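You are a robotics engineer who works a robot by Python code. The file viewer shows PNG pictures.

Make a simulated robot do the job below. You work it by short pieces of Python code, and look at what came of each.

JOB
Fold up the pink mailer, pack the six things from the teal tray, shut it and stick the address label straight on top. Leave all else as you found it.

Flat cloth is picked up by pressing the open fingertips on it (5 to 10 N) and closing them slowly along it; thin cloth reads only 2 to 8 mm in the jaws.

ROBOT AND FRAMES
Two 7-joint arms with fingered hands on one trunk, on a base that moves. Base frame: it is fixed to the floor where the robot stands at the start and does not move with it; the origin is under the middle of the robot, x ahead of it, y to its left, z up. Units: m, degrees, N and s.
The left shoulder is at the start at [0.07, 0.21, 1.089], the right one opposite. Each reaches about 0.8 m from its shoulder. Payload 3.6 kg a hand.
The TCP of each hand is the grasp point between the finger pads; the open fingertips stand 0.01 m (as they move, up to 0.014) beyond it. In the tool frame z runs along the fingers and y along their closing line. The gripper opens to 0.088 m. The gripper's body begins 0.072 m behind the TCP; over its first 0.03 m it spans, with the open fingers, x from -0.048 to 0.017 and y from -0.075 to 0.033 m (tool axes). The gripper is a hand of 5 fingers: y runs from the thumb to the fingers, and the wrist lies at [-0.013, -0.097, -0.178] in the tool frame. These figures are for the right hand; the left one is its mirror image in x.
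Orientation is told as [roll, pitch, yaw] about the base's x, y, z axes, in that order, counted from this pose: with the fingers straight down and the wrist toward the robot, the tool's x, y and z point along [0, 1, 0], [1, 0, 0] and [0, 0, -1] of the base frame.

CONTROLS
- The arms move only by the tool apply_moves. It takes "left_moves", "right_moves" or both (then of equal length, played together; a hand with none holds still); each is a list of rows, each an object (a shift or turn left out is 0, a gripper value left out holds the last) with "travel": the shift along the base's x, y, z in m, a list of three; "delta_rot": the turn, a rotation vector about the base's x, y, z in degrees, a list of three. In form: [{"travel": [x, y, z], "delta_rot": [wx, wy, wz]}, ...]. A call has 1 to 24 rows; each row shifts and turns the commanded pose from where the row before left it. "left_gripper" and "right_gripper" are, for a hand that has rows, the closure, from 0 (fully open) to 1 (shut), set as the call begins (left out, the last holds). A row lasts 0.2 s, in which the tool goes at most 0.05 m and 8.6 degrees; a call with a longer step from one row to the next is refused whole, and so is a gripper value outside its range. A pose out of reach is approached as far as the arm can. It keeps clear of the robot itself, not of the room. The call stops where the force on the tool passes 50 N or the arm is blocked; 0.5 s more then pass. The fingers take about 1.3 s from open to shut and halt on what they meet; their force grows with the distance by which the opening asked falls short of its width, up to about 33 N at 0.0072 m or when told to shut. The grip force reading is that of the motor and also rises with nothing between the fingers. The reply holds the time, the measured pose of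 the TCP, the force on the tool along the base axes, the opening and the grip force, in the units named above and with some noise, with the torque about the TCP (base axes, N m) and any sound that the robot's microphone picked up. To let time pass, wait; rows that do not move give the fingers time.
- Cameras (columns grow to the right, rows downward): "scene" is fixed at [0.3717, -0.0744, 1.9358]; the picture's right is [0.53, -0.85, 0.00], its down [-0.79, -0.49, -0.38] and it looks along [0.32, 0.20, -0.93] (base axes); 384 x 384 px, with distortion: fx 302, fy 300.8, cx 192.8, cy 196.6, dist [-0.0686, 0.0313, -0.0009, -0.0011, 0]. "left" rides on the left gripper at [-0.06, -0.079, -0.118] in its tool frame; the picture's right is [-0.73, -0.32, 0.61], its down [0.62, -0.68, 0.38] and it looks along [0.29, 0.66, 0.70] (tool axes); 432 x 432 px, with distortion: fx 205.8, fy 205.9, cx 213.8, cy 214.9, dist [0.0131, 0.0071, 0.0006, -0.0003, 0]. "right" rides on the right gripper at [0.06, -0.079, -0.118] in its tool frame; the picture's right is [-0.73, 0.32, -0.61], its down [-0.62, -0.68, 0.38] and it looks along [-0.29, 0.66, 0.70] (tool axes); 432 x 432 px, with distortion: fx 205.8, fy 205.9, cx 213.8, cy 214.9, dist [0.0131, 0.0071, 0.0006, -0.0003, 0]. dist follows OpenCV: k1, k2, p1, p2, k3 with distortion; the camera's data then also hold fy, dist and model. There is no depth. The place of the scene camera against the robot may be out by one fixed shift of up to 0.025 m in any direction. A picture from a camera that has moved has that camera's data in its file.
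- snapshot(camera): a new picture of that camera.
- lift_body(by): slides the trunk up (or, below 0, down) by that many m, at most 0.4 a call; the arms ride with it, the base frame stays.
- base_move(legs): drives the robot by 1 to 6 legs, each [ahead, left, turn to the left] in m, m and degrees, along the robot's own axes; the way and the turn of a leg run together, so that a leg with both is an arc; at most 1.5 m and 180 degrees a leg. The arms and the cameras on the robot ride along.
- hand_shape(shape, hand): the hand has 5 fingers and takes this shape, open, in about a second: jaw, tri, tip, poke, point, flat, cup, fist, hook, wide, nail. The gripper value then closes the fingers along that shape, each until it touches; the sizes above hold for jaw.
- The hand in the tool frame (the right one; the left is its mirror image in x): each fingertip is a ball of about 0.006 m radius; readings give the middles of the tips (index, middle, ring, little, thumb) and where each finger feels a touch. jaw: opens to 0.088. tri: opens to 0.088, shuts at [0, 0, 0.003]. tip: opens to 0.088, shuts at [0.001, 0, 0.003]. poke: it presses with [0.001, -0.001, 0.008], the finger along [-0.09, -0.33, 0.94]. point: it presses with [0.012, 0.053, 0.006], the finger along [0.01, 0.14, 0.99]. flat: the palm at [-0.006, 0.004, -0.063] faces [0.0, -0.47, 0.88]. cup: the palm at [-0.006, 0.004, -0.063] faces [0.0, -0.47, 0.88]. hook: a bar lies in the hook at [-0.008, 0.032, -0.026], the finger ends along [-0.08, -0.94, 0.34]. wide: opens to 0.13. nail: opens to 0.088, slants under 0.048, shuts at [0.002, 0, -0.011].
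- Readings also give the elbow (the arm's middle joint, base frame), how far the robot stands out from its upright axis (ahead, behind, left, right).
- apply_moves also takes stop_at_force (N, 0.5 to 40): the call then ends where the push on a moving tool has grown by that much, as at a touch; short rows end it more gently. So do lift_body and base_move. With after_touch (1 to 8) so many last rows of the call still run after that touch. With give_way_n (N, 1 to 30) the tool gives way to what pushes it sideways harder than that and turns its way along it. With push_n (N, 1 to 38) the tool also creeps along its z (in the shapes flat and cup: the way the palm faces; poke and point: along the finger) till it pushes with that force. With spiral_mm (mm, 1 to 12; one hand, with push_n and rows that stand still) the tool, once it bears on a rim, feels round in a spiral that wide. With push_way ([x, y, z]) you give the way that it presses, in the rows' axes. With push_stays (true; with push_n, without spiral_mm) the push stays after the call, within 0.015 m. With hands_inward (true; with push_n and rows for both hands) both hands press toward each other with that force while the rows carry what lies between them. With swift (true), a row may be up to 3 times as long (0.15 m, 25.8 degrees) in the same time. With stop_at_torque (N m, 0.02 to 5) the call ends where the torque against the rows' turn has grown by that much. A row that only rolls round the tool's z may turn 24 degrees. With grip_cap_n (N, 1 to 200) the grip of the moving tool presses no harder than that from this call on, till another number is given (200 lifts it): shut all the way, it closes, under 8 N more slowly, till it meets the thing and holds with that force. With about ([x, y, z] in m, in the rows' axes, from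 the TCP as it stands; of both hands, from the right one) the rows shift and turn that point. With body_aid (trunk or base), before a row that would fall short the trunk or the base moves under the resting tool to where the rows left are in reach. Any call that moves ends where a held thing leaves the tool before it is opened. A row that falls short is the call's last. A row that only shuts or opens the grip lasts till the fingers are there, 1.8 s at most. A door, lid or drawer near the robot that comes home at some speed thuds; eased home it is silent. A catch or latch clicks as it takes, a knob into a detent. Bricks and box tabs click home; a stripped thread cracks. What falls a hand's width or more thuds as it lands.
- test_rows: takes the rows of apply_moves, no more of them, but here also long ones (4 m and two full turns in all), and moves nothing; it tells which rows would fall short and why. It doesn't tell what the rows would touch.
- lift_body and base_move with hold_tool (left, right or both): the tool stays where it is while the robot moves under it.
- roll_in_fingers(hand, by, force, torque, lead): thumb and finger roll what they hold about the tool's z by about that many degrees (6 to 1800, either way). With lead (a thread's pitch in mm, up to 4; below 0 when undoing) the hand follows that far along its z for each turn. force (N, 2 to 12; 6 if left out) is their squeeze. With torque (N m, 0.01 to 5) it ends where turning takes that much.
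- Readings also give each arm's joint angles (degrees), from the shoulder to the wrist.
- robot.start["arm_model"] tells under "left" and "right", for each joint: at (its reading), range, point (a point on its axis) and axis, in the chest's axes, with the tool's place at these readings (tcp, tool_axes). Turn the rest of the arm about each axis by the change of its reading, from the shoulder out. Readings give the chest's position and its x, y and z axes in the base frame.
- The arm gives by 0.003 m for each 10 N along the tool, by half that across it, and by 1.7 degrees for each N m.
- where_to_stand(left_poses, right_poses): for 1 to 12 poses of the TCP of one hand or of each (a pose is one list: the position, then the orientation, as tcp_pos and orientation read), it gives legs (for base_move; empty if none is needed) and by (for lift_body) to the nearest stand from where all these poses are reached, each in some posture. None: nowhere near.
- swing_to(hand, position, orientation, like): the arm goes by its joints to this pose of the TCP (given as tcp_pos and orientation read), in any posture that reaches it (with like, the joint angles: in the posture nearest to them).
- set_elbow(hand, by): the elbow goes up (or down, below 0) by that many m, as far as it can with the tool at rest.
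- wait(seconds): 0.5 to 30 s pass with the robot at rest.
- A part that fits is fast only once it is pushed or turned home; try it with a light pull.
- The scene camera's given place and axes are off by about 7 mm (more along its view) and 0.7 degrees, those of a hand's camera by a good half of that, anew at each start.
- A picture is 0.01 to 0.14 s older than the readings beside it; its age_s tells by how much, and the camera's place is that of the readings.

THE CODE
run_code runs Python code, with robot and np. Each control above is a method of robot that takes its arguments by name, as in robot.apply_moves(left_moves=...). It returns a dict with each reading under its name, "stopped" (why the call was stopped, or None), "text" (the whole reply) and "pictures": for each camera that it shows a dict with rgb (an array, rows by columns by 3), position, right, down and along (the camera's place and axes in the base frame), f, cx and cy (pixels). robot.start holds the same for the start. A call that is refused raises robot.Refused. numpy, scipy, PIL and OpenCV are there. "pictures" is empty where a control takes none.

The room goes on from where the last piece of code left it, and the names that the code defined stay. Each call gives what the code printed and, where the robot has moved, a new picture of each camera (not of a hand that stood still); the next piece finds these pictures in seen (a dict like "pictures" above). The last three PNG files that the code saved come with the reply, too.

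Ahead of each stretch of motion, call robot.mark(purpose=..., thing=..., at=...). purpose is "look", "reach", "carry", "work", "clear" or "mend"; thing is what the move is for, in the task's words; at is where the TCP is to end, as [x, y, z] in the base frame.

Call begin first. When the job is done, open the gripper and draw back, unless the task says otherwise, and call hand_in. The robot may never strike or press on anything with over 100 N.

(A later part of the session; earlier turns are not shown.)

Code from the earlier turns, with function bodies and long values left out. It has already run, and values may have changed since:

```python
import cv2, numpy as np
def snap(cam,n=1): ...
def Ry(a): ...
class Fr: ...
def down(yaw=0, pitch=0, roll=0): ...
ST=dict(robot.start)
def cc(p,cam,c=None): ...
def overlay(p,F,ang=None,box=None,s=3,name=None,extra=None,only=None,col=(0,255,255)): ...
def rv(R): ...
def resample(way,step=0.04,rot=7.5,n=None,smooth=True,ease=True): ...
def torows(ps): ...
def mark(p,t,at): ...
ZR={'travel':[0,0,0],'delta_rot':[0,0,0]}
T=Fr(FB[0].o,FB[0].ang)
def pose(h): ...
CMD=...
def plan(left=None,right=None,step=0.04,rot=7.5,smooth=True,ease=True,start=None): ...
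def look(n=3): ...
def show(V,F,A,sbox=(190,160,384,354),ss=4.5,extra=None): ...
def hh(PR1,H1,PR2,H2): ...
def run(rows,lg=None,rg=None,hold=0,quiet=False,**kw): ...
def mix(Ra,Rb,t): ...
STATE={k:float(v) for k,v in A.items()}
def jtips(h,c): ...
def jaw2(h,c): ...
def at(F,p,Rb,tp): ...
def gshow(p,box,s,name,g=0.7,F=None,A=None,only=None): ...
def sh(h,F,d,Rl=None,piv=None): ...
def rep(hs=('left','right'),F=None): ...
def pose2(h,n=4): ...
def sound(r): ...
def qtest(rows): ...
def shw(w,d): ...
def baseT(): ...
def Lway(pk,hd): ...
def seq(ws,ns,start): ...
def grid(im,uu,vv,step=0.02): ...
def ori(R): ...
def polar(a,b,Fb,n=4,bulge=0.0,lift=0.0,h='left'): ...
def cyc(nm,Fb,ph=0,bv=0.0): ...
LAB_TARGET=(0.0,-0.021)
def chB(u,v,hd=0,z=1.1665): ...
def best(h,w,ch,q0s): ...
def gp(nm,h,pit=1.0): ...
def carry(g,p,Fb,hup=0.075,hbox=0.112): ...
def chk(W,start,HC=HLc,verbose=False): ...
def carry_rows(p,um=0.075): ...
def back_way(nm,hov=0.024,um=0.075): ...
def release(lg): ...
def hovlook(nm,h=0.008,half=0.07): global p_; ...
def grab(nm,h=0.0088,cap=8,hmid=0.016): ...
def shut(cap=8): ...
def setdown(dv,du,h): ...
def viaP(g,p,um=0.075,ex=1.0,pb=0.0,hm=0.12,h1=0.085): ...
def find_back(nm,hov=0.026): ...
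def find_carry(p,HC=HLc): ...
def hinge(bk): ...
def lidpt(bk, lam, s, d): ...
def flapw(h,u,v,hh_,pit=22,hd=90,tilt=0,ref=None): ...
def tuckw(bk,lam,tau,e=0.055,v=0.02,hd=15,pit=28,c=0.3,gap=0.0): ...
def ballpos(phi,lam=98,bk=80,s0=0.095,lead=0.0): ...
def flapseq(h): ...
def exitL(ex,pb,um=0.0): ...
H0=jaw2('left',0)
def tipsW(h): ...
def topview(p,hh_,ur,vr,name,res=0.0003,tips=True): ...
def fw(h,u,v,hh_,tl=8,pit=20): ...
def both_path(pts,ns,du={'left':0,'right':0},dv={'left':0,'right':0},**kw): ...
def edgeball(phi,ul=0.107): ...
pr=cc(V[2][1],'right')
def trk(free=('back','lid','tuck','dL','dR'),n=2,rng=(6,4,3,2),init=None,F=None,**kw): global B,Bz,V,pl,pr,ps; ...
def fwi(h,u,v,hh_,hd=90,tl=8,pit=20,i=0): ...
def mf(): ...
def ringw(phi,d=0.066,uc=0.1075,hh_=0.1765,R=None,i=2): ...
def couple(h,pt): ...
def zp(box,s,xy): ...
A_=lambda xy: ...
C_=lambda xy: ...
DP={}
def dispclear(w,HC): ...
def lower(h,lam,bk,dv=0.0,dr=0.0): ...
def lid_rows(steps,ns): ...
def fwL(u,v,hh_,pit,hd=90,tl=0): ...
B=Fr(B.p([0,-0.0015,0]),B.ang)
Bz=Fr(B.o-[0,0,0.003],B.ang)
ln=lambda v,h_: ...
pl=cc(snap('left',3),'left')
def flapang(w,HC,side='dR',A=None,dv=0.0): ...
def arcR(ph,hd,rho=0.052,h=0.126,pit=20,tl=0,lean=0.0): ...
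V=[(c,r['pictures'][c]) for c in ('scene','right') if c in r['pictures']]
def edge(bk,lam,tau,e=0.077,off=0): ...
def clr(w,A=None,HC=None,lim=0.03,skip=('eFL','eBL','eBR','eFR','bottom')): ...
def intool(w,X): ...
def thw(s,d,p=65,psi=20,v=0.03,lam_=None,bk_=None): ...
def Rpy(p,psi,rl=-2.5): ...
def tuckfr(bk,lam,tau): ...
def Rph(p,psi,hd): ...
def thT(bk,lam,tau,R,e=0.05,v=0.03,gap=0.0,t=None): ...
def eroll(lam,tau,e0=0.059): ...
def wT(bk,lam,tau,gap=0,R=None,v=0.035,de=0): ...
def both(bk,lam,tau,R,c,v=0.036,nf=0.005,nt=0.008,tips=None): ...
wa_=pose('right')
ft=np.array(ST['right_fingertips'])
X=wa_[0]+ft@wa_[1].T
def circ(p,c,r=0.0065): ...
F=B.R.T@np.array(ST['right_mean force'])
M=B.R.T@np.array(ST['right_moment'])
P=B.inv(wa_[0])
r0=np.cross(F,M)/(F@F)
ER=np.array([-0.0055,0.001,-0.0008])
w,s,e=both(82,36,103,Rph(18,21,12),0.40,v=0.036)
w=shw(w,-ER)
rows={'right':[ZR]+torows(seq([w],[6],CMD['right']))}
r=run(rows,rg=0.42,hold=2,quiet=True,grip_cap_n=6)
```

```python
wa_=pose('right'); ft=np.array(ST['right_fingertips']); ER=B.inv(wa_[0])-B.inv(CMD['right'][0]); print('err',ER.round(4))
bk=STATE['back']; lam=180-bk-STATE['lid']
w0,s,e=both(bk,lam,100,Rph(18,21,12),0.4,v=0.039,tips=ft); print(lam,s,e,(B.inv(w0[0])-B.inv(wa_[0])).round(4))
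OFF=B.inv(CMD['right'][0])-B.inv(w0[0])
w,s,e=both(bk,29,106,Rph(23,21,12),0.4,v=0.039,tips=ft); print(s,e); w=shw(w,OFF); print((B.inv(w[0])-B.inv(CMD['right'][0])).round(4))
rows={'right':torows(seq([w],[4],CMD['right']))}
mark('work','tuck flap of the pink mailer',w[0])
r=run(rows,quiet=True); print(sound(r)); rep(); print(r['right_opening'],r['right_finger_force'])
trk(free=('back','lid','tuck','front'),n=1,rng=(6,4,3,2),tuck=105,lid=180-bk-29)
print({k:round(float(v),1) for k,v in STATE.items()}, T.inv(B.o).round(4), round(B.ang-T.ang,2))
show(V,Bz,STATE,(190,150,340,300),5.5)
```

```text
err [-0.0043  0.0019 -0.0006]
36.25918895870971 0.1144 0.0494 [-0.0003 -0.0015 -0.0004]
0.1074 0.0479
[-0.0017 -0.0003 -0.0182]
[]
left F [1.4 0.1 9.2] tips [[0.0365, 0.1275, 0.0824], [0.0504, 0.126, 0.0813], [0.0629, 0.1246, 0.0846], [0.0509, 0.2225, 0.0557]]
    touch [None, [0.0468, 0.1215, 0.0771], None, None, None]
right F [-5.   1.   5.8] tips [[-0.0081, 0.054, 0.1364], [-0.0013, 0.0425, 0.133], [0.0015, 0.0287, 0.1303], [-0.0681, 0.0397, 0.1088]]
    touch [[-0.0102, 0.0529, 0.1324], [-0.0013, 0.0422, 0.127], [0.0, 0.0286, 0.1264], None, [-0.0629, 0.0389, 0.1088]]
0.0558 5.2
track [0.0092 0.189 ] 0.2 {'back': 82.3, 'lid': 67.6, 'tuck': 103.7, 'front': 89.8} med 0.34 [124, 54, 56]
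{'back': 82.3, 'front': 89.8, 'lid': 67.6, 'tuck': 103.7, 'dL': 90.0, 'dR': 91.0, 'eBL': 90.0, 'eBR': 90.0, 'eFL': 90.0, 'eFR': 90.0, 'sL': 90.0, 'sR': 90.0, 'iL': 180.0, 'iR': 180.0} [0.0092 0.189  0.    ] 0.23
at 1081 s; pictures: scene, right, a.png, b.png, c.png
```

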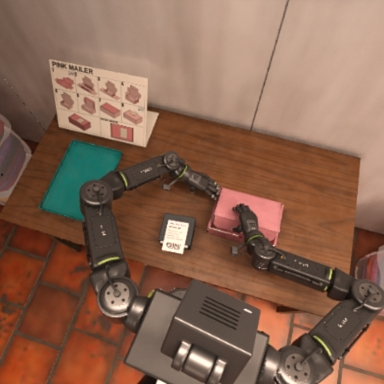

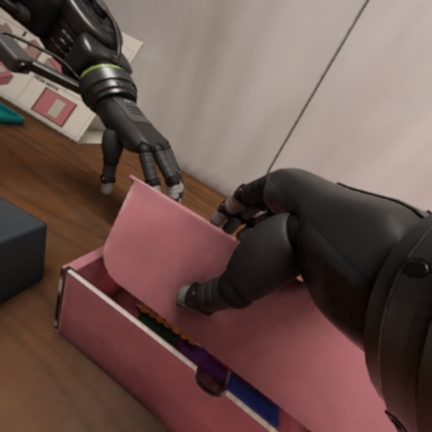

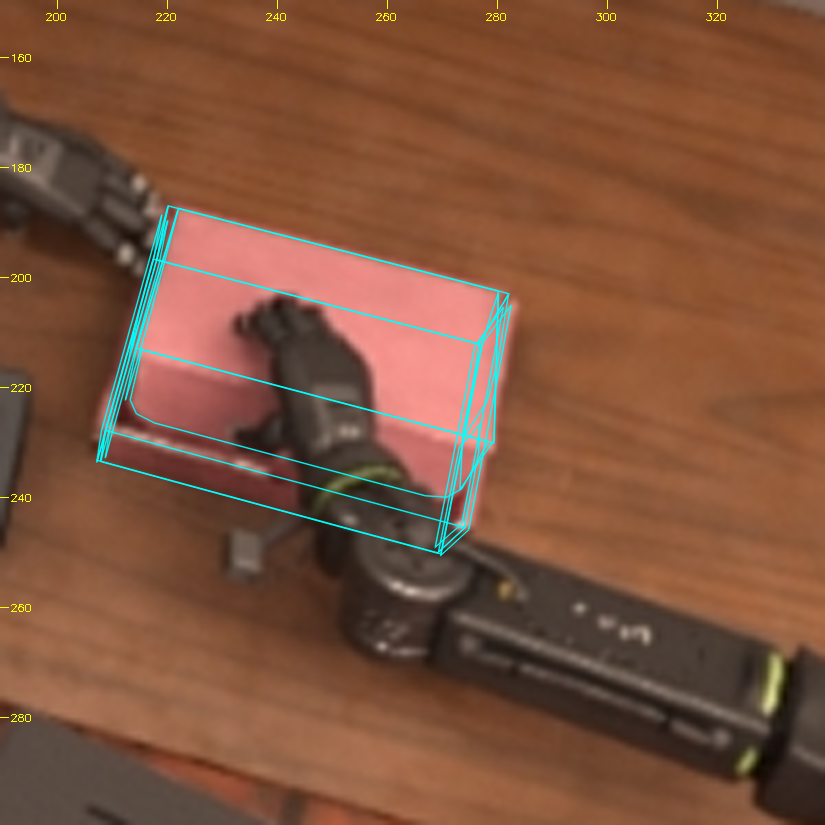

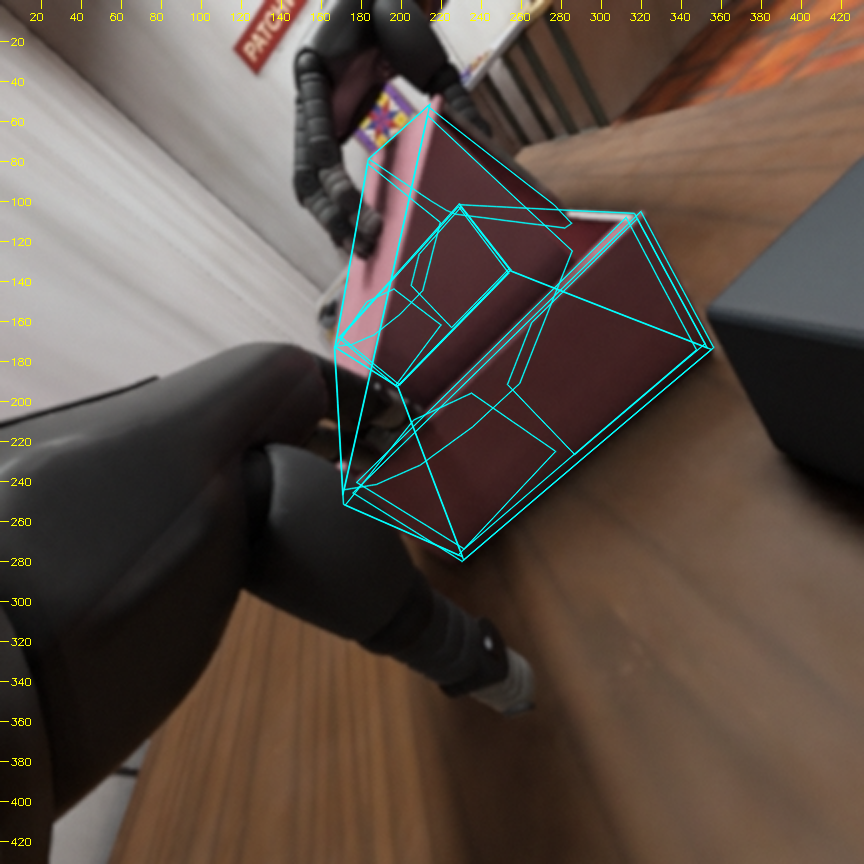

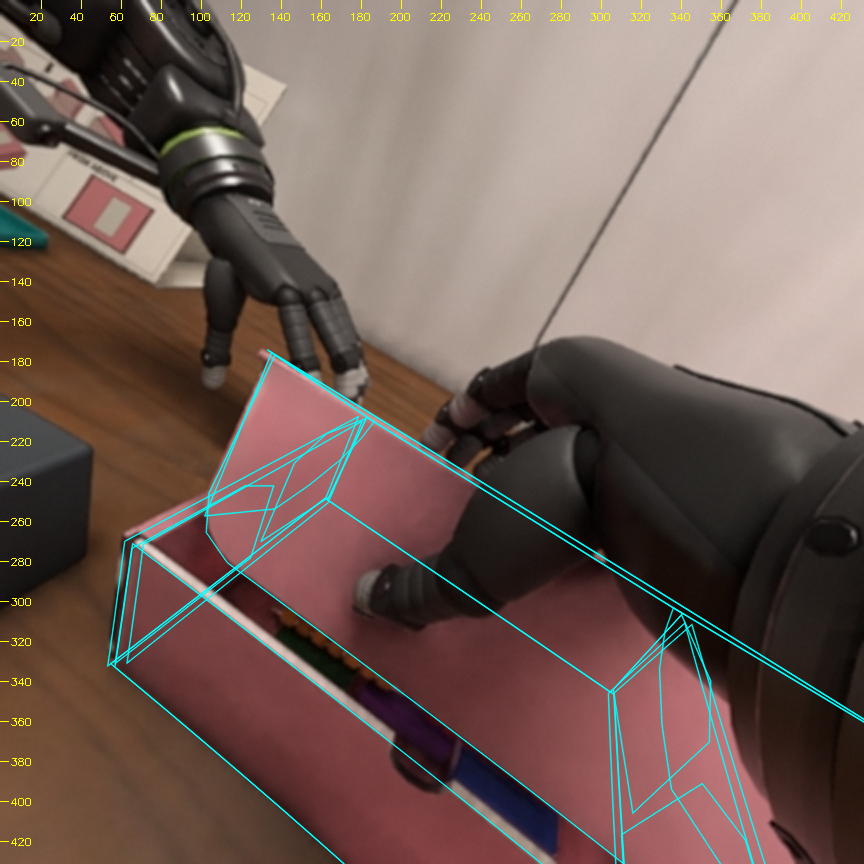

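```python
wa_=pose('right'); ft=np.array(ST['right_fingertips']); ER=B.inv(wa_[0])-B.inv(CMD['right'][0]); print('err',ER.round(4))
bk=STATE['back']; lam=180-bk-STATE['lid']
w0,s,e=both(bk,lam,104,Rph(23,21,12),0.4,v=0.039,tips=ft); OFF=B.inv(CMD['right'][0])-B.inv(w0[0]); print(lam,s,e,OFF.round(4))
wA,s,e=both(bk,20.5,103,Rph(26,21,12),0.4,v=0.039,tips=ft); print(s,e)
def onlid(bk,lam,s,R,t,v=0.042,nf=0.005):
    l=np.radians(lam); P=hinge(bk)+s*np.array([-np.cos(l),np.sin(l)])+nf*np.array([np.sin(l),np.cos(l)]); return at(B,[P[0],v,P[1]],R,t)
wB=onlid(bk,14,0.114,Rph(13,18,12),ft[1]); wC=onlid(bk,3,0.130,Rph(12,14,12),ft[1])
W=[wA,wB,wC]; H4R=jaw2('right',0.42)
for w,(l_,t_) in zip(W,[(20.5,103),(14,92),(3,84)]): print(B.inv(w[0]+ft[[0,1,2,4]]@w[1].T).round(3).tolist(),clr(w,{**STATE,'lid':180-bk-l_,'tuck':t_},H4R,lim=0.012),hh(w,H4R,CMD['left'],H0)[0])
W=[shw(w,OFF) for w in W]
rows={'right':torows(seq(W,[4,4,5],CMD['right']))}; print(qtest(rows))
```

```text
err [-0.0061  0.0012  0.0017]
30.05985073463772 0.1093 0.049 [ 0.0058 -0.0007 -0.0015]
0.1055 0.0432
[[-0.013, 0.053, 0.119], [-0.006, 0.041, 0.115], [-0.003, 0.027, 0.113], [-0.071, 0.039, 0.088]] {'lid/rest': (-4.8, 'f2'), 'tuck/th': (-4.3, 't0')} 85
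[[-0.024, 0.054, 0.11], [-0.018, 0.042, 0.106], [-0.016, 0.028, 0.104], [-0.088, 0.039, 0.093]] {'front/th': (10.6, 't0'), 'lid/rest': (-4.3, 'f2'), 'tuck/th': (7.9, 't0')} 89
[[-0.044, 0.054, 0.088], [-0.038, 0.042, 0.086], [-0.037, 0.028, 0.085], [-0.108, 0.039, 0.073]] {'lid/rest': (-3.5, 'f2')} 99
every row is in reach
at 1081 s; pictures: scene
```

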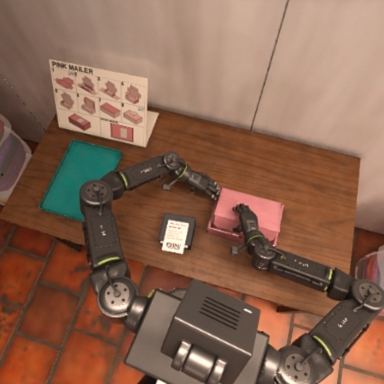

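```python
mark('work','lid of the pink mailer',W[-1][0])
r=run(rows,hold=2,quiet=True); print(sound(r)); rep(); mf(); print(r['right_opening'],r['right_finger_force'])
trk(free=('back','lid'),n=2,rng=(6,4,3,2),tuck=87,lid=180-85-3,back=85)
print({k:round(float(v),1) for k,v in STATE.items()}, T.inv(B.o).round(4), round(B.ang-T.ang,2))
for (c,p),nm in zip(V,'abc'): overlay(cc(p,c),Bz,STATE,(190,150,340,300) if c=='scene' else None,5.5 if c=='scene' else 2,nm+'.png',only=('lid','bottom'))
```

```text
t 1083.9 stopped: stopped in row 12 (right hand): the held thing left the tool; the commanded pose is now the measured one
  right [0.7112, -0.0214, 0.8759] [17.0, -12.6, 28.3] F [0.6, 0.4, 0.7] M [-0.01, 0.03, 0.01] open 0.0495 grip 0.1 q [71.5, 36.0, -101.8, 125.4, 13.3, -59.4, 97.9]
  | left_touch: [-, [0.0063, 0.0503, 0.0096], -, -, -]
  | right joints allow a turn about the tool's z of: [80.0, -280.0]
  | stopped in row 12 (right hand): the held thing left the tool; the commanded pose is now the measured one
  err right [0. 0. 0.] [0. 0. 0.]
['stopped in row 12 (right hand): the held thing left the tool; the commanded pose is now the measured one']
left F [ 0.3 -1.5  3.9] tips [[0.0378, 0.1254, 0.0847], [0.0518, 0.1261, 0.0818], [0.0643, 0.1225, 0.0869], [0.0524, 0.22, 0.057]]
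    touch [None, [0.0484, 0.1219, 0.0777], None, None, None]
right F [0.7 0.2 0.7] tips [[-0.0278, 0.0554, 0.0985], [-0.0248, 0.0418, 0.0942], [-0.0205, 0.0281, 0.093], [-0.0879, 0.0378, 0.0837]]
    touch [None, None, None, None, None]
left mean F [ 0.28 -1.54  3.9 ]
right mean F [0.69 0.21 0.7 ]
0.0495 0.1
track [0.0106 0.1895] 0.1 {'back': 86.1, 'lid': 89.7} med 0.39 [137, 72, 108]
{'back': 86.1, 'front': 89.8, 'lid': 89.7, 'tuck': 87.0, 'dL': 90.0, 'dR': 91.0, 'eBL': 90.0, 'eBR': 90.0, 'eFL': 90.0, 'eFR': 90.0, 'sL': 90.0, 'sR': 90.0, 'iL': 180.0, 'iR': 180.0} [0.0106 0.1895 0.    ] 0.14
at 1084 s; pictures: scene, right, a.png, b.png, c.png
```

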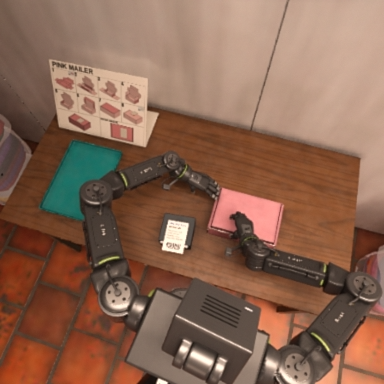

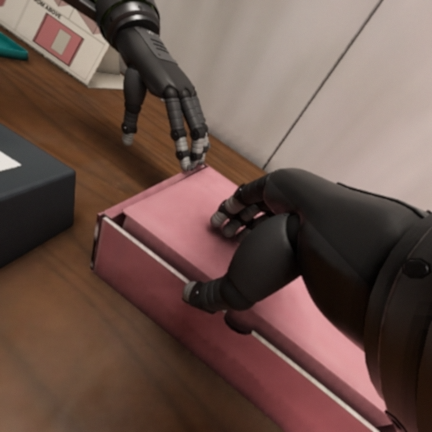

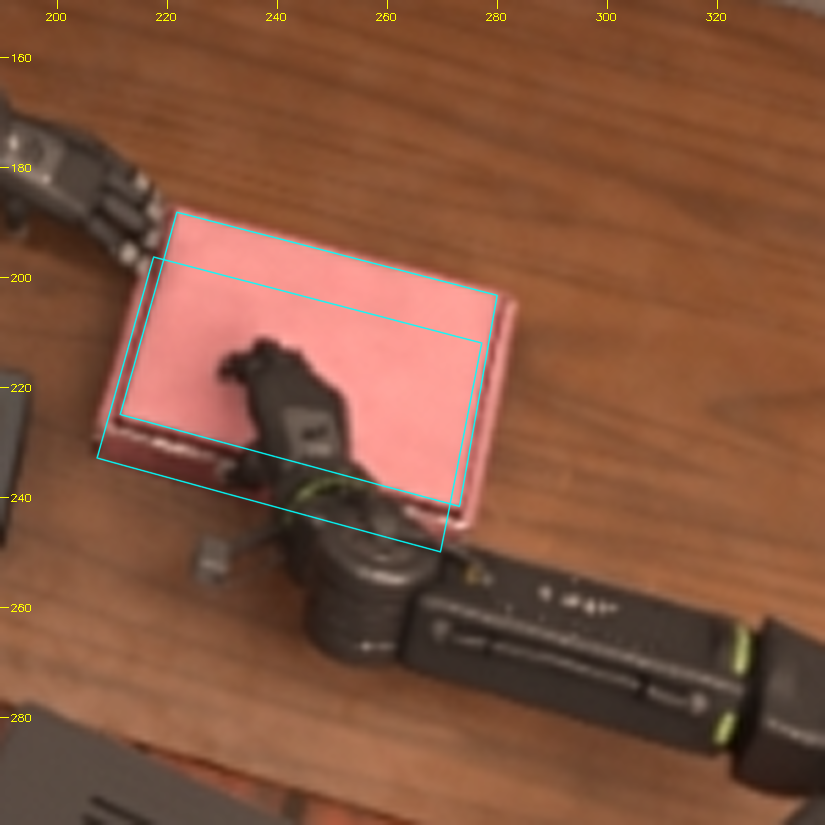

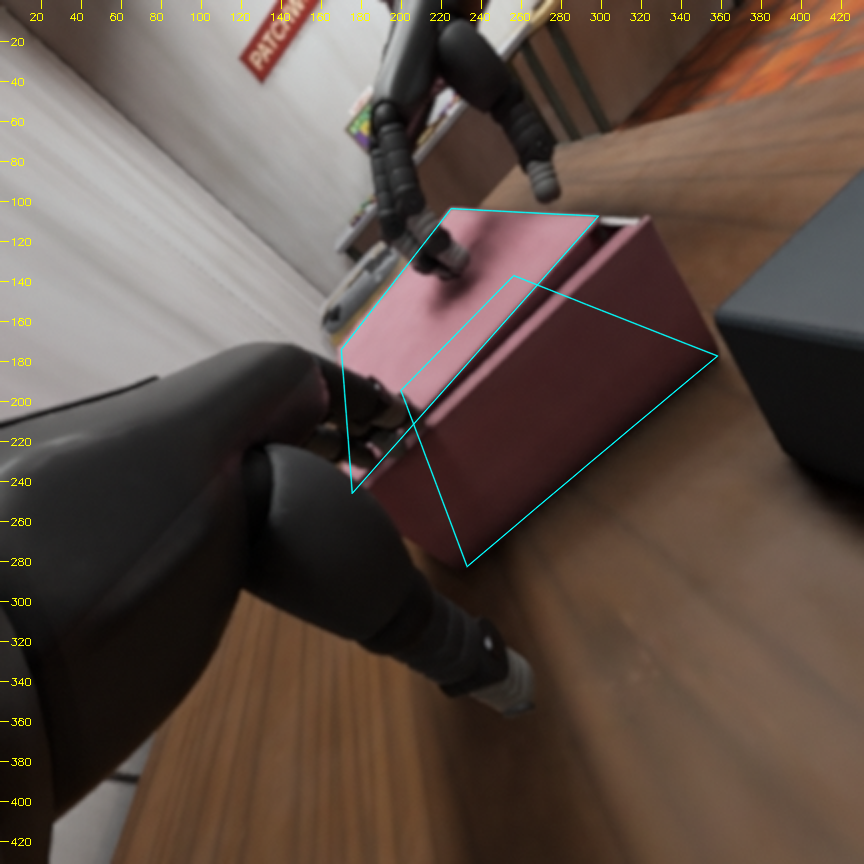

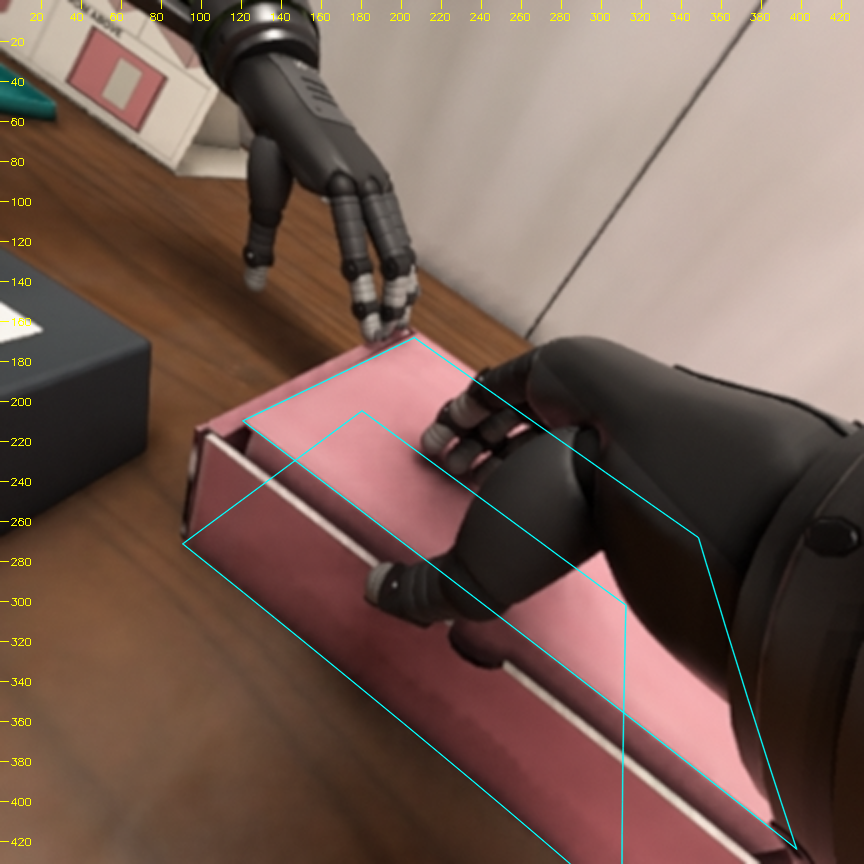

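```python
ft=np.array(ST['right_fingertips']); R=Rph(10,6,12)
w1=at(B,[-0.046,0.032,0.094],R,ft[1]); w2=at(B,[-0.048,0.030,0.074],R,ft[1])
print(B.inv(w1[0]+ft@w1[1].T).round(3).tolist())
mark('work','lid of the pink mailer',w2[0])
rows={'right':torows(seq([w1,w2],[3,5],CMD['right']))}
r=run(rows,quiet=True,stop_at_force=7); print(sound(r)); rep()
trk(free=('back','lid'),n=2,rng=(4,3,2),lid=93)
print({k:round(float(v),1) for k,v in STATE.items()}, T.inv(B.o).round(4), round(B.ang-T.ang,2))
for (c,p),nm in zip(V,'abc'): overlay(cc(p,c),None,STATE,(190,150,340,300) if c=='scene' else None,5.5 if c=='scene' else 2,nm+'.png',only=('lid','bottom'))
```

```text
[[-0.049, 0.046, 0.096], [-0.046, 0.032, 0.094], [-0.042, 0.018, 0.095], [-0.041, 0.005, 0.104], [-0.109, 0.028, 0.084]]
t 1086.6 stopped: stopped in row 8 (right hand): the force on the tool changed by as much as was asked; the commanded pose now lies on the row's line, as far along as the tool got
  right [0.6931, -0.0357, 0.863] [5.6, -10.8, 28.3] F [-0.4, -0.5, 4.2] M [0.01, -0.13, 0.01] open 0.0495 grip 0.1 q [72.3, 31.3, -105.3, 127.9, 13.6, -74.3, 95.7]
  | right_touch: [-, [-0.0122, 0.0302, 0.0096], -, -, -]
  | right joints allow a turn about the tool's z of: [10.0, -230.0]
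  | stopped in row 8 (right hand): the force on the tool changed by as much as was asked; the commanded pose now lies on the row's line, as far along as the tool got
  err right [0. 0. 0.] [0. 0. 0.]
["stopped in row 8 (right hand): the force on the tool changed by as much as was asked; the commanded pose now lies on the row's line, as far along as the tool got"]
left F [-0.4  0.2  0.2] tips [[0.037, 0.127, 0.0858], [0.0517, 0.1264, 0.0833], [0.0635, 0.1242, 0.088], [0.0514, 0.2218, 0.0583]]
    touch [None, None, None, None, None]
right F [-0.5 -0.4  4.2] tips [[-0.0513, 0.0446, 0.0821], [-0.0482, 0.0301, 0.0792], [-0.045, 0.0165, 0.0822], [-0.1119, 0.0267, 0.0701]]
    touch [None, [-0.048, 0.0278, 0.0737], None, None, None]
track [0.0082 0.1887] 0.2 {'back': 83.1, 'lid': 96.5} med 0.55 [184, 61, 86]
{'back': 83.1, 'front': 89.8, 'lid': 96.5, 'tuck': 87.0, 'dL': 90.0, 'dR': 91.0, 'eBL': 90.0, 'eBR': 90.0, 'eFL': 90.0, 'eFR': 90.0, 'sL': 90.0, 'sR': 90.0, 'iL': 180.0, 'iR': 180.0} [0.0082 0.1887 0.    ] 0.19
at 1087 s; pictures: scene, right, a.png, b.png, c.png
```

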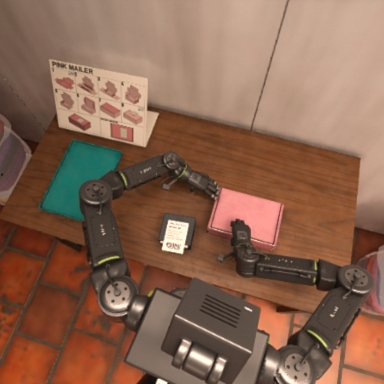

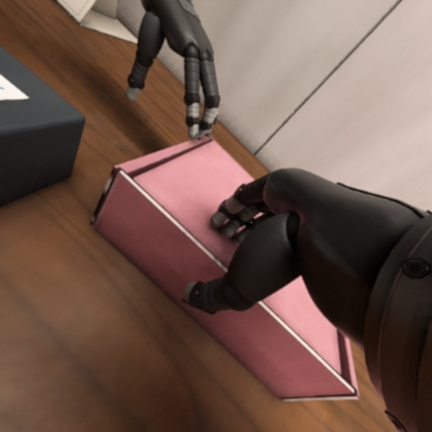

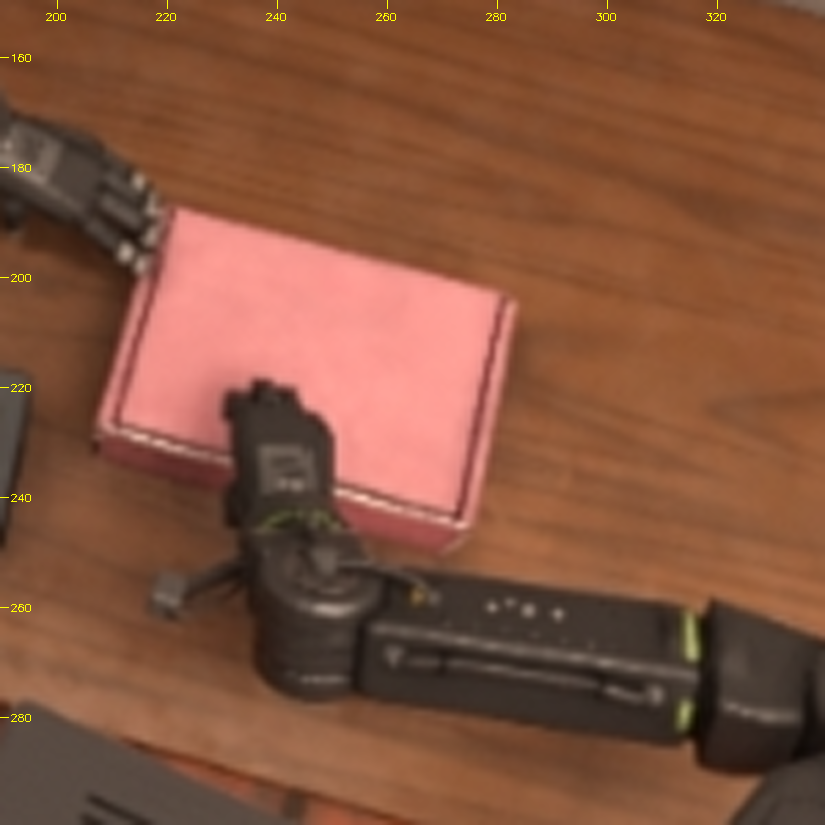

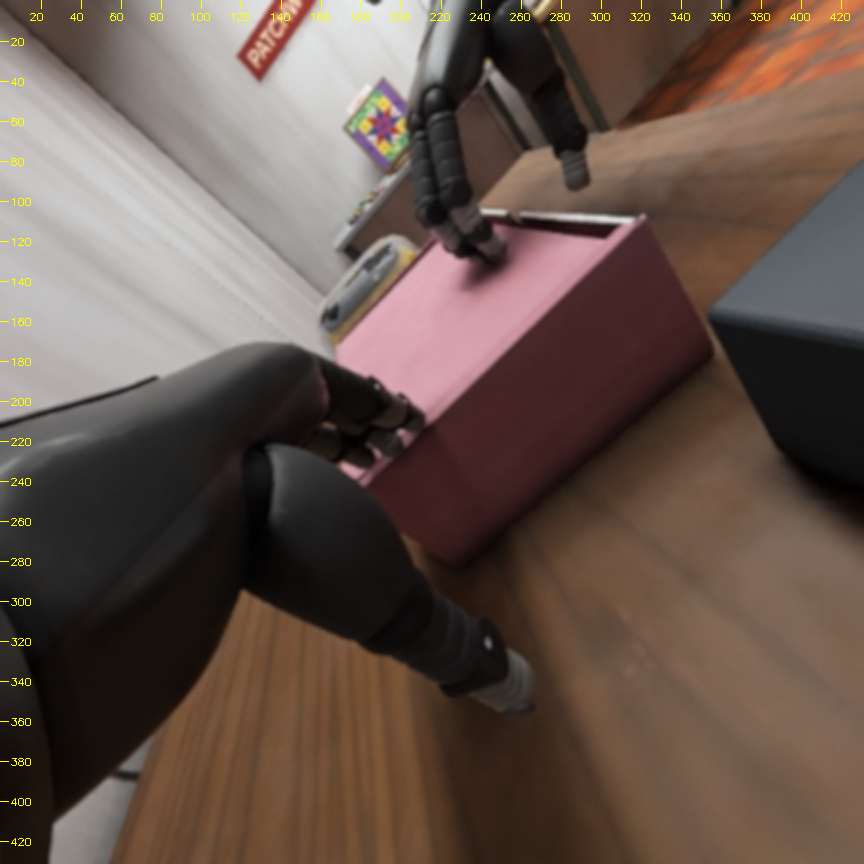

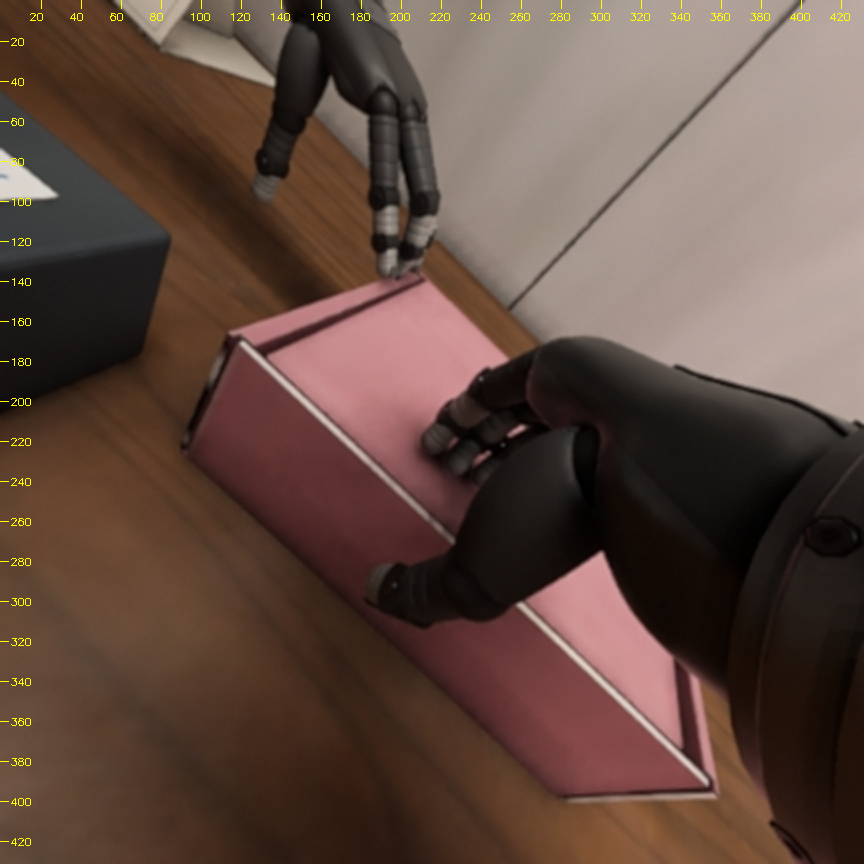

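```python
print({k:np.round(v,4).tolist() for k,v in DP.items()}, LAB_TARGET)
p=snap('scene',6); ps=cc(p,'scene')
gshow(ps,(150,200,210,265),13,'a.png',0.8)
print('base T',T.inv(np.r_[ST['robot x, y, heading'][:2],0]).round(3),ST['robot x, y, heading'][2]-T.ang, T.ang)
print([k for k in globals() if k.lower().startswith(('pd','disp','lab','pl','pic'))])
```

```text
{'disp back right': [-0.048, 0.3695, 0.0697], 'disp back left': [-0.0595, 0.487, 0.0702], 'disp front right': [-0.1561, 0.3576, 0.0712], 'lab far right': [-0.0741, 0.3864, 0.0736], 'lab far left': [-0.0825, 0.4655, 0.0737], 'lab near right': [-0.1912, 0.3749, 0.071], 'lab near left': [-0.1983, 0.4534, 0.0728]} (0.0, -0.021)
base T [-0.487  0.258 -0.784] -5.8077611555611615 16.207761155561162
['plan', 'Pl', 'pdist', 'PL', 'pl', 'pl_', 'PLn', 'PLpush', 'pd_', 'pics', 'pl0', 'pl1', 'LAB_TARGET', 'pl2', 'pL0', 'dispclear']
at 1087 s; pictures: a.png
```

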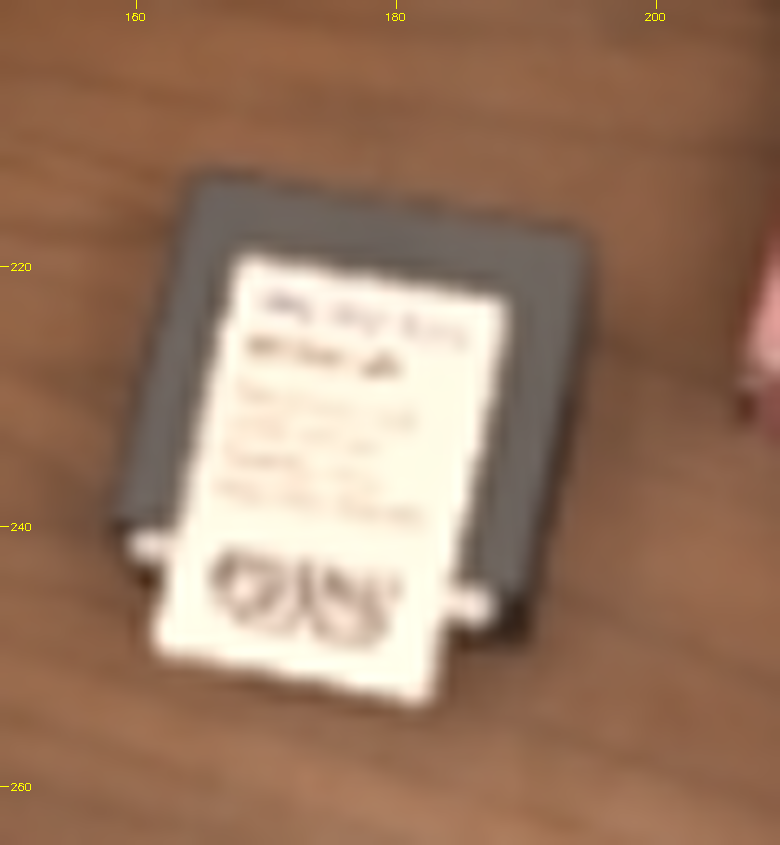

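```python
cs=np.array([DP[k] for k in ('lab far right','lab far left','lab near right','lab near left')]); c0=cs.mean(0)
ax=(cs[0]+cs[1]-cs[2]-cs[3])/2; ay=(cs[1]+cs[3]-cs[0]-cs[2])/2
print(c0,np.linalg.norm(ax),np.linalg.norm(ay),np.degrees(np.arctan2(ax[1],ax[0])),np.degrees(np.arctan2(-ay[0],ay[1])))
Lb=Fr(T.p(c0),T.ang+5.0)
HS=jaw2('right',1.0); H7=jaw2('right',0.7); HSL=jaw2('left',1.0)
def tabclear(w,HC):
    Xt=T.inv(w[0]+HC[0]@w[1].T); dd=np.linalg.norm(np.clip(np.c_[-0.255-Xt[:,0],-0.244-Xt[:,1],Xt[:,2]+0.002],0,None),axis=1)-HC[1]; i=dd.argmin(); return round(dd[i]*1000),str(HC[2][i])
CH=Fr(np.array(ST['chest position']),ST['robot x, y, heading'][2])
q0=np.array(ST['right_joint angles']); tP=np.array([0,0,0.003])
SHUT={**STATE,'lid':180-STATE['back'],'tuck':90}
for hd in (30,45,60,75):
    for dn in (5,15):
        R=down(hd,90-dn); w=at(Lb,[-0.047,-0.015,0],R,tP)
        Rl=Ry(20); pp=np.array([0.0585,-0.021,0.075])+Rl@np.array([-0.1055,-0.015,0]); w2=at(B,pp,Rl@R,tP)
        print(hd,dn,'pick',best('right',w,CH,[q0,[30,35,-60,110,-60,-30,100]]),tabclear(w,HS),dispclear(w,H7),'| place',best('right',w2,CH,[q0,[30,35,-60,110,-60,-30,100]]),tabclear(w2,HS),clr(w2,SHUT,HS,0.02))
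```

```text
[-0.1365  0.4201  0.0728] 0.11708642012822815 0.07918025136811331 5.798876131753468 5.615370248485755
30 5 pick ([11, 10, -89, 87, -125, -62, 128], 0.473) (10, 'flange') (-7, 't') | place ([27, 50, -77, 114, -91, -46, 140], 0.375) (49, 'wrist') {}
30 15 pick ([12, 13, -90, 97, -110, -55, 115], 0.44) (31, 'flange') (-7, 't') | place ([3, 42, -42, 120, -71, -17, 112], 0.35) (84, 'wrist') {}
45 5 pick ([25, 14, -100, 89, -121, -61, 139], 0.467) (-10, 'wrist') (-7, 't') | place ([47, 52, -98, 106, -103, -51, 169], 0.405) (38, 'wrist') {}
45 15 pick ([26, 18, -99, 99, -108, -51, 128], 0.432) (8, 'wrist') (-7, 't') | place ([-1, 36, -29, 112, -33, 13, 79], 0.383) (72, 'wrist') {}
60 5 pick ([37, 15, -109, 87, -122, -62, 154], 0.472) (-42, 'wrist') (-8, 't') | place ([4, 32, -30, 96, -16, 39, 69], 0.444) (24, 'wrist') {'front/rest': (18.8, 'flange'), 'sR/rest': (16.2, 'flange')}
60 15 pick ([41, 19, -110, 97, -111, -51, 146], 0.438) (-14, 'wrist') (-8, 't') | place ([9, 40, -35, 101, -22, 31, 78], 0.426) (57, 'wrist') {}
75 5 pick ([48, 12, -118, 82, -126, -66, 171], 0.489) (-42, 'wrist') (-8, 'tm') | place ([25, 40, -56, 83, 7, 56, 62], 0.488) (8, 'wrist') {'front/th': (19.5, 'tb'), 'front/rest': (18.6, 'flange'), 'lid/th': (17.8, 'tm'), 'tuck/th': (18.9, 'tb'), 'sR/rest': (15.6, 'flange')}
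75 15 pick ([54, 15, -121, 92, -117, -55, 165], 0.457) (-14, 'wrist') (-8, 'tm') | place ([34, 46, -66, 87, 7, 50, 64], 0.474) (40, 'wrist') {}
at 1087 s; pictures: none, as the robot has not moved
```

```python
Lb=Fr(T.p(c0),T.ang+5.7)
H6=jaw2('right',0.6)
for hd,dn in [(30,12),(35,12),(25,10),(35,18)]:
    R=down(hd,90-dn); wp=at(Lb,[-0.046,0,0],R,tP); wq=(wp[0]-0.045*wp[1][:,2],wp[1])
    w1=sh('right',B,[-0.012,0.004,0.022]); w1=(w1[0],mix(w1[1],wq[1],0.08))
    wm=(T.p([-0.185,0.300,0.125]),mix(CMD['right'][1],wq[1],0.6))
    rows=plan(right=[w1,wm,wq,wp],step=0.035,rot=7.5)
    print(hd,dn,len(rows['right']),qtest(rows))
    R_=resample([CMD['right'],w1,wm,wq],0.01,3)
    print('   table',min(tabclear(w,H6) for w in R_),'disp',min(dispclear(w,H6) for w in R_),'box',min([v_ for w in R_[3:] for v_ in clr(w,SHUT,H6,0.05).values()]),tabclear(wp,H6))
```

```text
30 12 12 every row is in reach
   table (54, 't0') disp (20, 't0') box (21.1, 'f1') (24, 'flange')
35 12 12 every row is in reach
   table (48, 'flange') disp (18, 't0') box (20.9, 'f1') (19, 'flange')
25 10 12 every row is in reach
   table (52, 't0') disp (20, 't0') box (21.4, 'f1') (25, 'flange')
35 18 12 every row is in reach
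   table (59, 't0') disp (19, 't0') box (21.1, 'f1') (33, 'flange')
at 1087 s; pictures: scene
```

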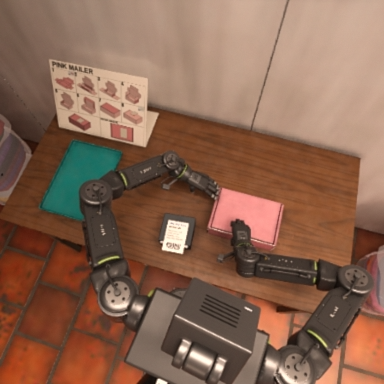

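```python
RL=down(30,80); wp=at(Lb,[-0.046,0,0],RL,tP); wq=(wp[0]-0.045*wp[1][:,2],wp[1]); wq=(wq[0]+[0,0,-0.004],wq[1])
CMD['right']=pose2('right',2)
w1=sh('right',B,[-0.012,0.004,0.022]); w1=(w1[0],mix(w1[1],wq[1],0.08))
wm=(T.p([-0.185,0.300,0.125]),mix(CMD['right'][1],wq[1],0.6))
rows=plan(right=[w1,wm,wq],step=0.03,rot=6.5); print(len(rows['right']))
mark('reach','address label',wq[0])
r=run(rows,rg=0.55,quiet=True); print(sound(r)); rep(F=Lb); print(ST['right_joint angles'],T.inv(np.array(ST['right_elbow'])))
V=look(4); pl=cc(V[1][1],'left'); pr=cc(V[2][1],'right'); ps=cc(V[0][1],'scene')
LAB=np.array([[0.0585,-0.0396,0],[0.0585,0.0396,0],[-0.0585,0.0396,0],[-0.0585,-0.0396,0]])
overlay(ps,None,None,(140,160,300,320),5.5,'a.png',extra=[Lb.p(LAB)]); overlay(pl,None,None,None,2,'b.png'); overlay(pr,None,None,None,2.2,'c.png',extra=[Lb.p(LAB)])
```

```text
13
[]
left F [ 0.   0.1 -0.5] tips [[0.1731, -0.1214, 0.0127], [0.1856, -0.1241, 0.0119], [0.1991, -0.1268, 0.0148], [0.1966, -0.0284, -0.0148]]
    touch [None, None, None, None, None]
right F [-0.7  0.6  0.8] tips [[-0.0821, -0.0151, 0.0283], [-0.0753, -0.027, 0.028], [-0.0702, -0.0404, 0.0304], [-0.0897, -0.0248, -0.0241]]
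    touch [None, None, None, None, None]
[18.5, 14.6, -103.5, 97.9, -109.1, -68.0, 114.6] [-0.3543 -0.0185  0.0938]
at 1090 s; pictures: scene, right, a.png, b.png, c.png
```

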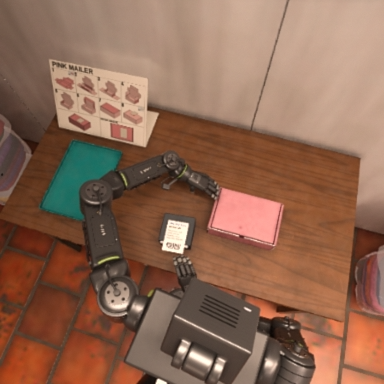

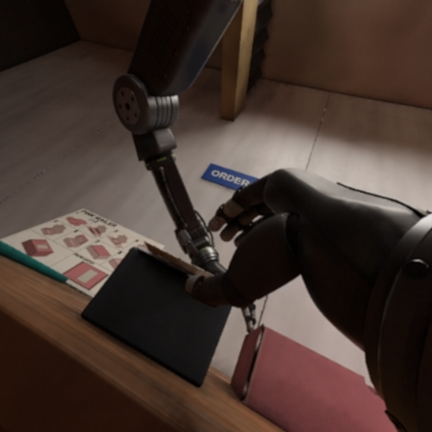

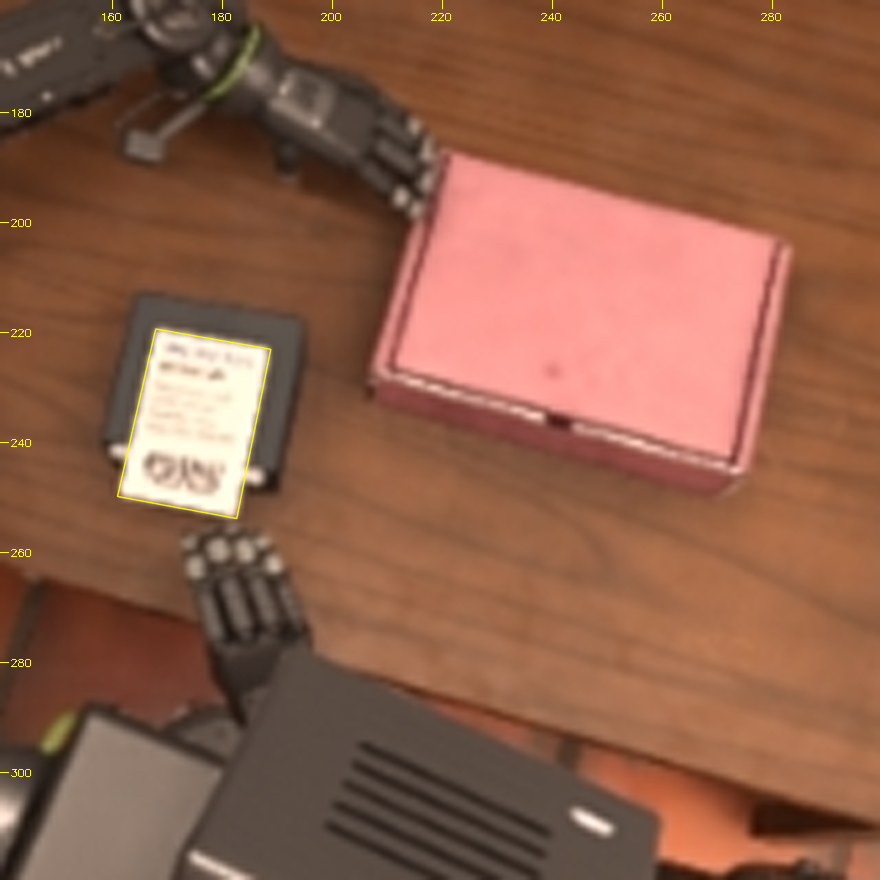

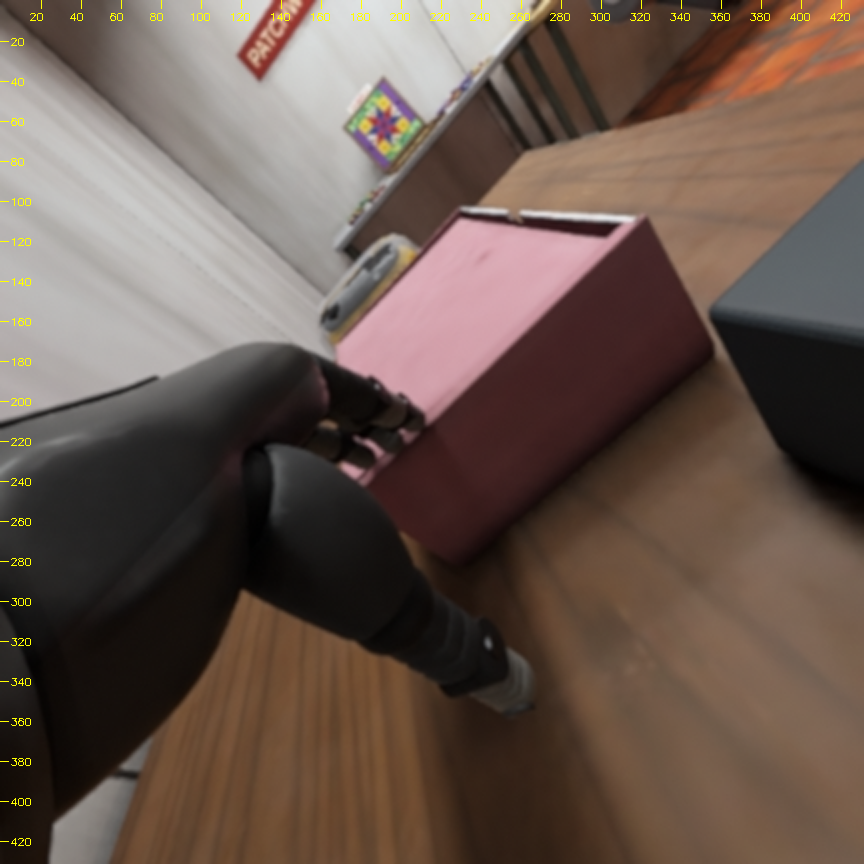

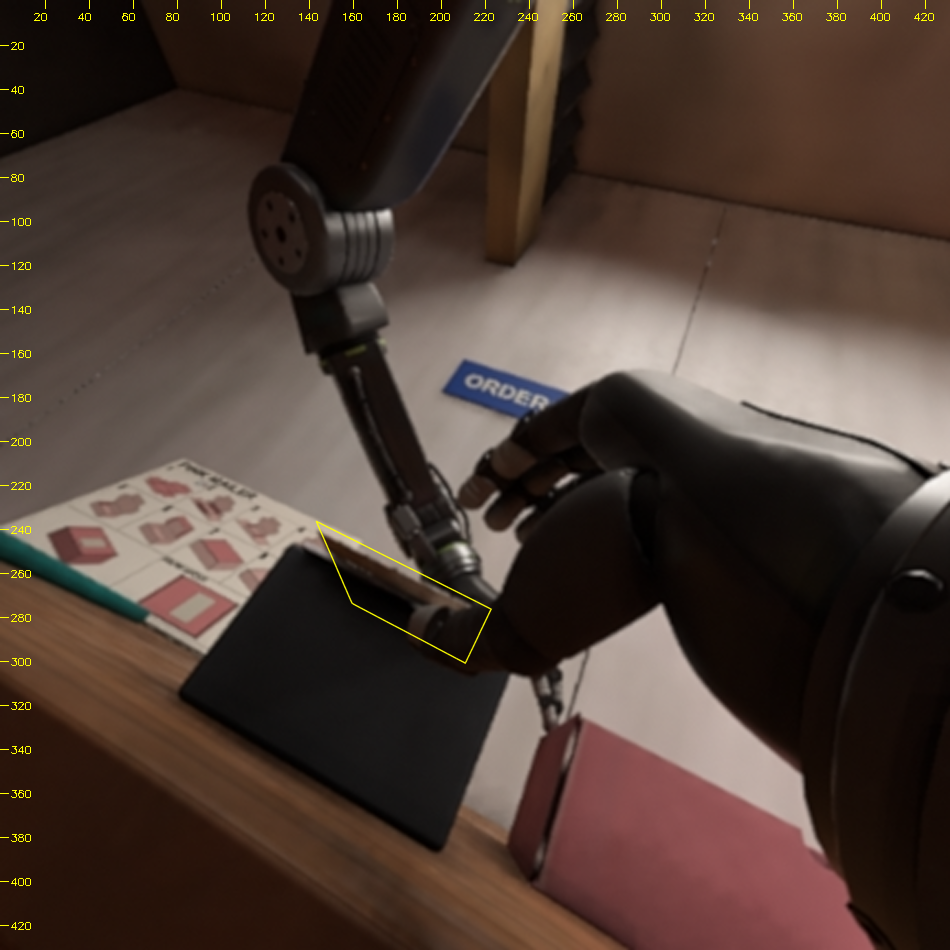

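```python
pr=cc(snap('right',8),'right')
q=dict(pr); q['rgb']=(255*(pr['rgbf']/160.).clip(0,1)**0.55).astype(np.uint8)
overlay(q,None,None,(120,215,240,305),8,'a.png')
overlay(q,None,None,(120,215,240,305),8,'b.png',extra=[Lb.p(LAB),Lb.p([[-0.028,-0.05,-0.003],[-0.028,0.05,-0.003]])])
print(Lb.inv(pr['position']))
```

```text
[-0.2321 -0.0383 -0.0541]
at 1090 s; pictures: a.png, b.png
```

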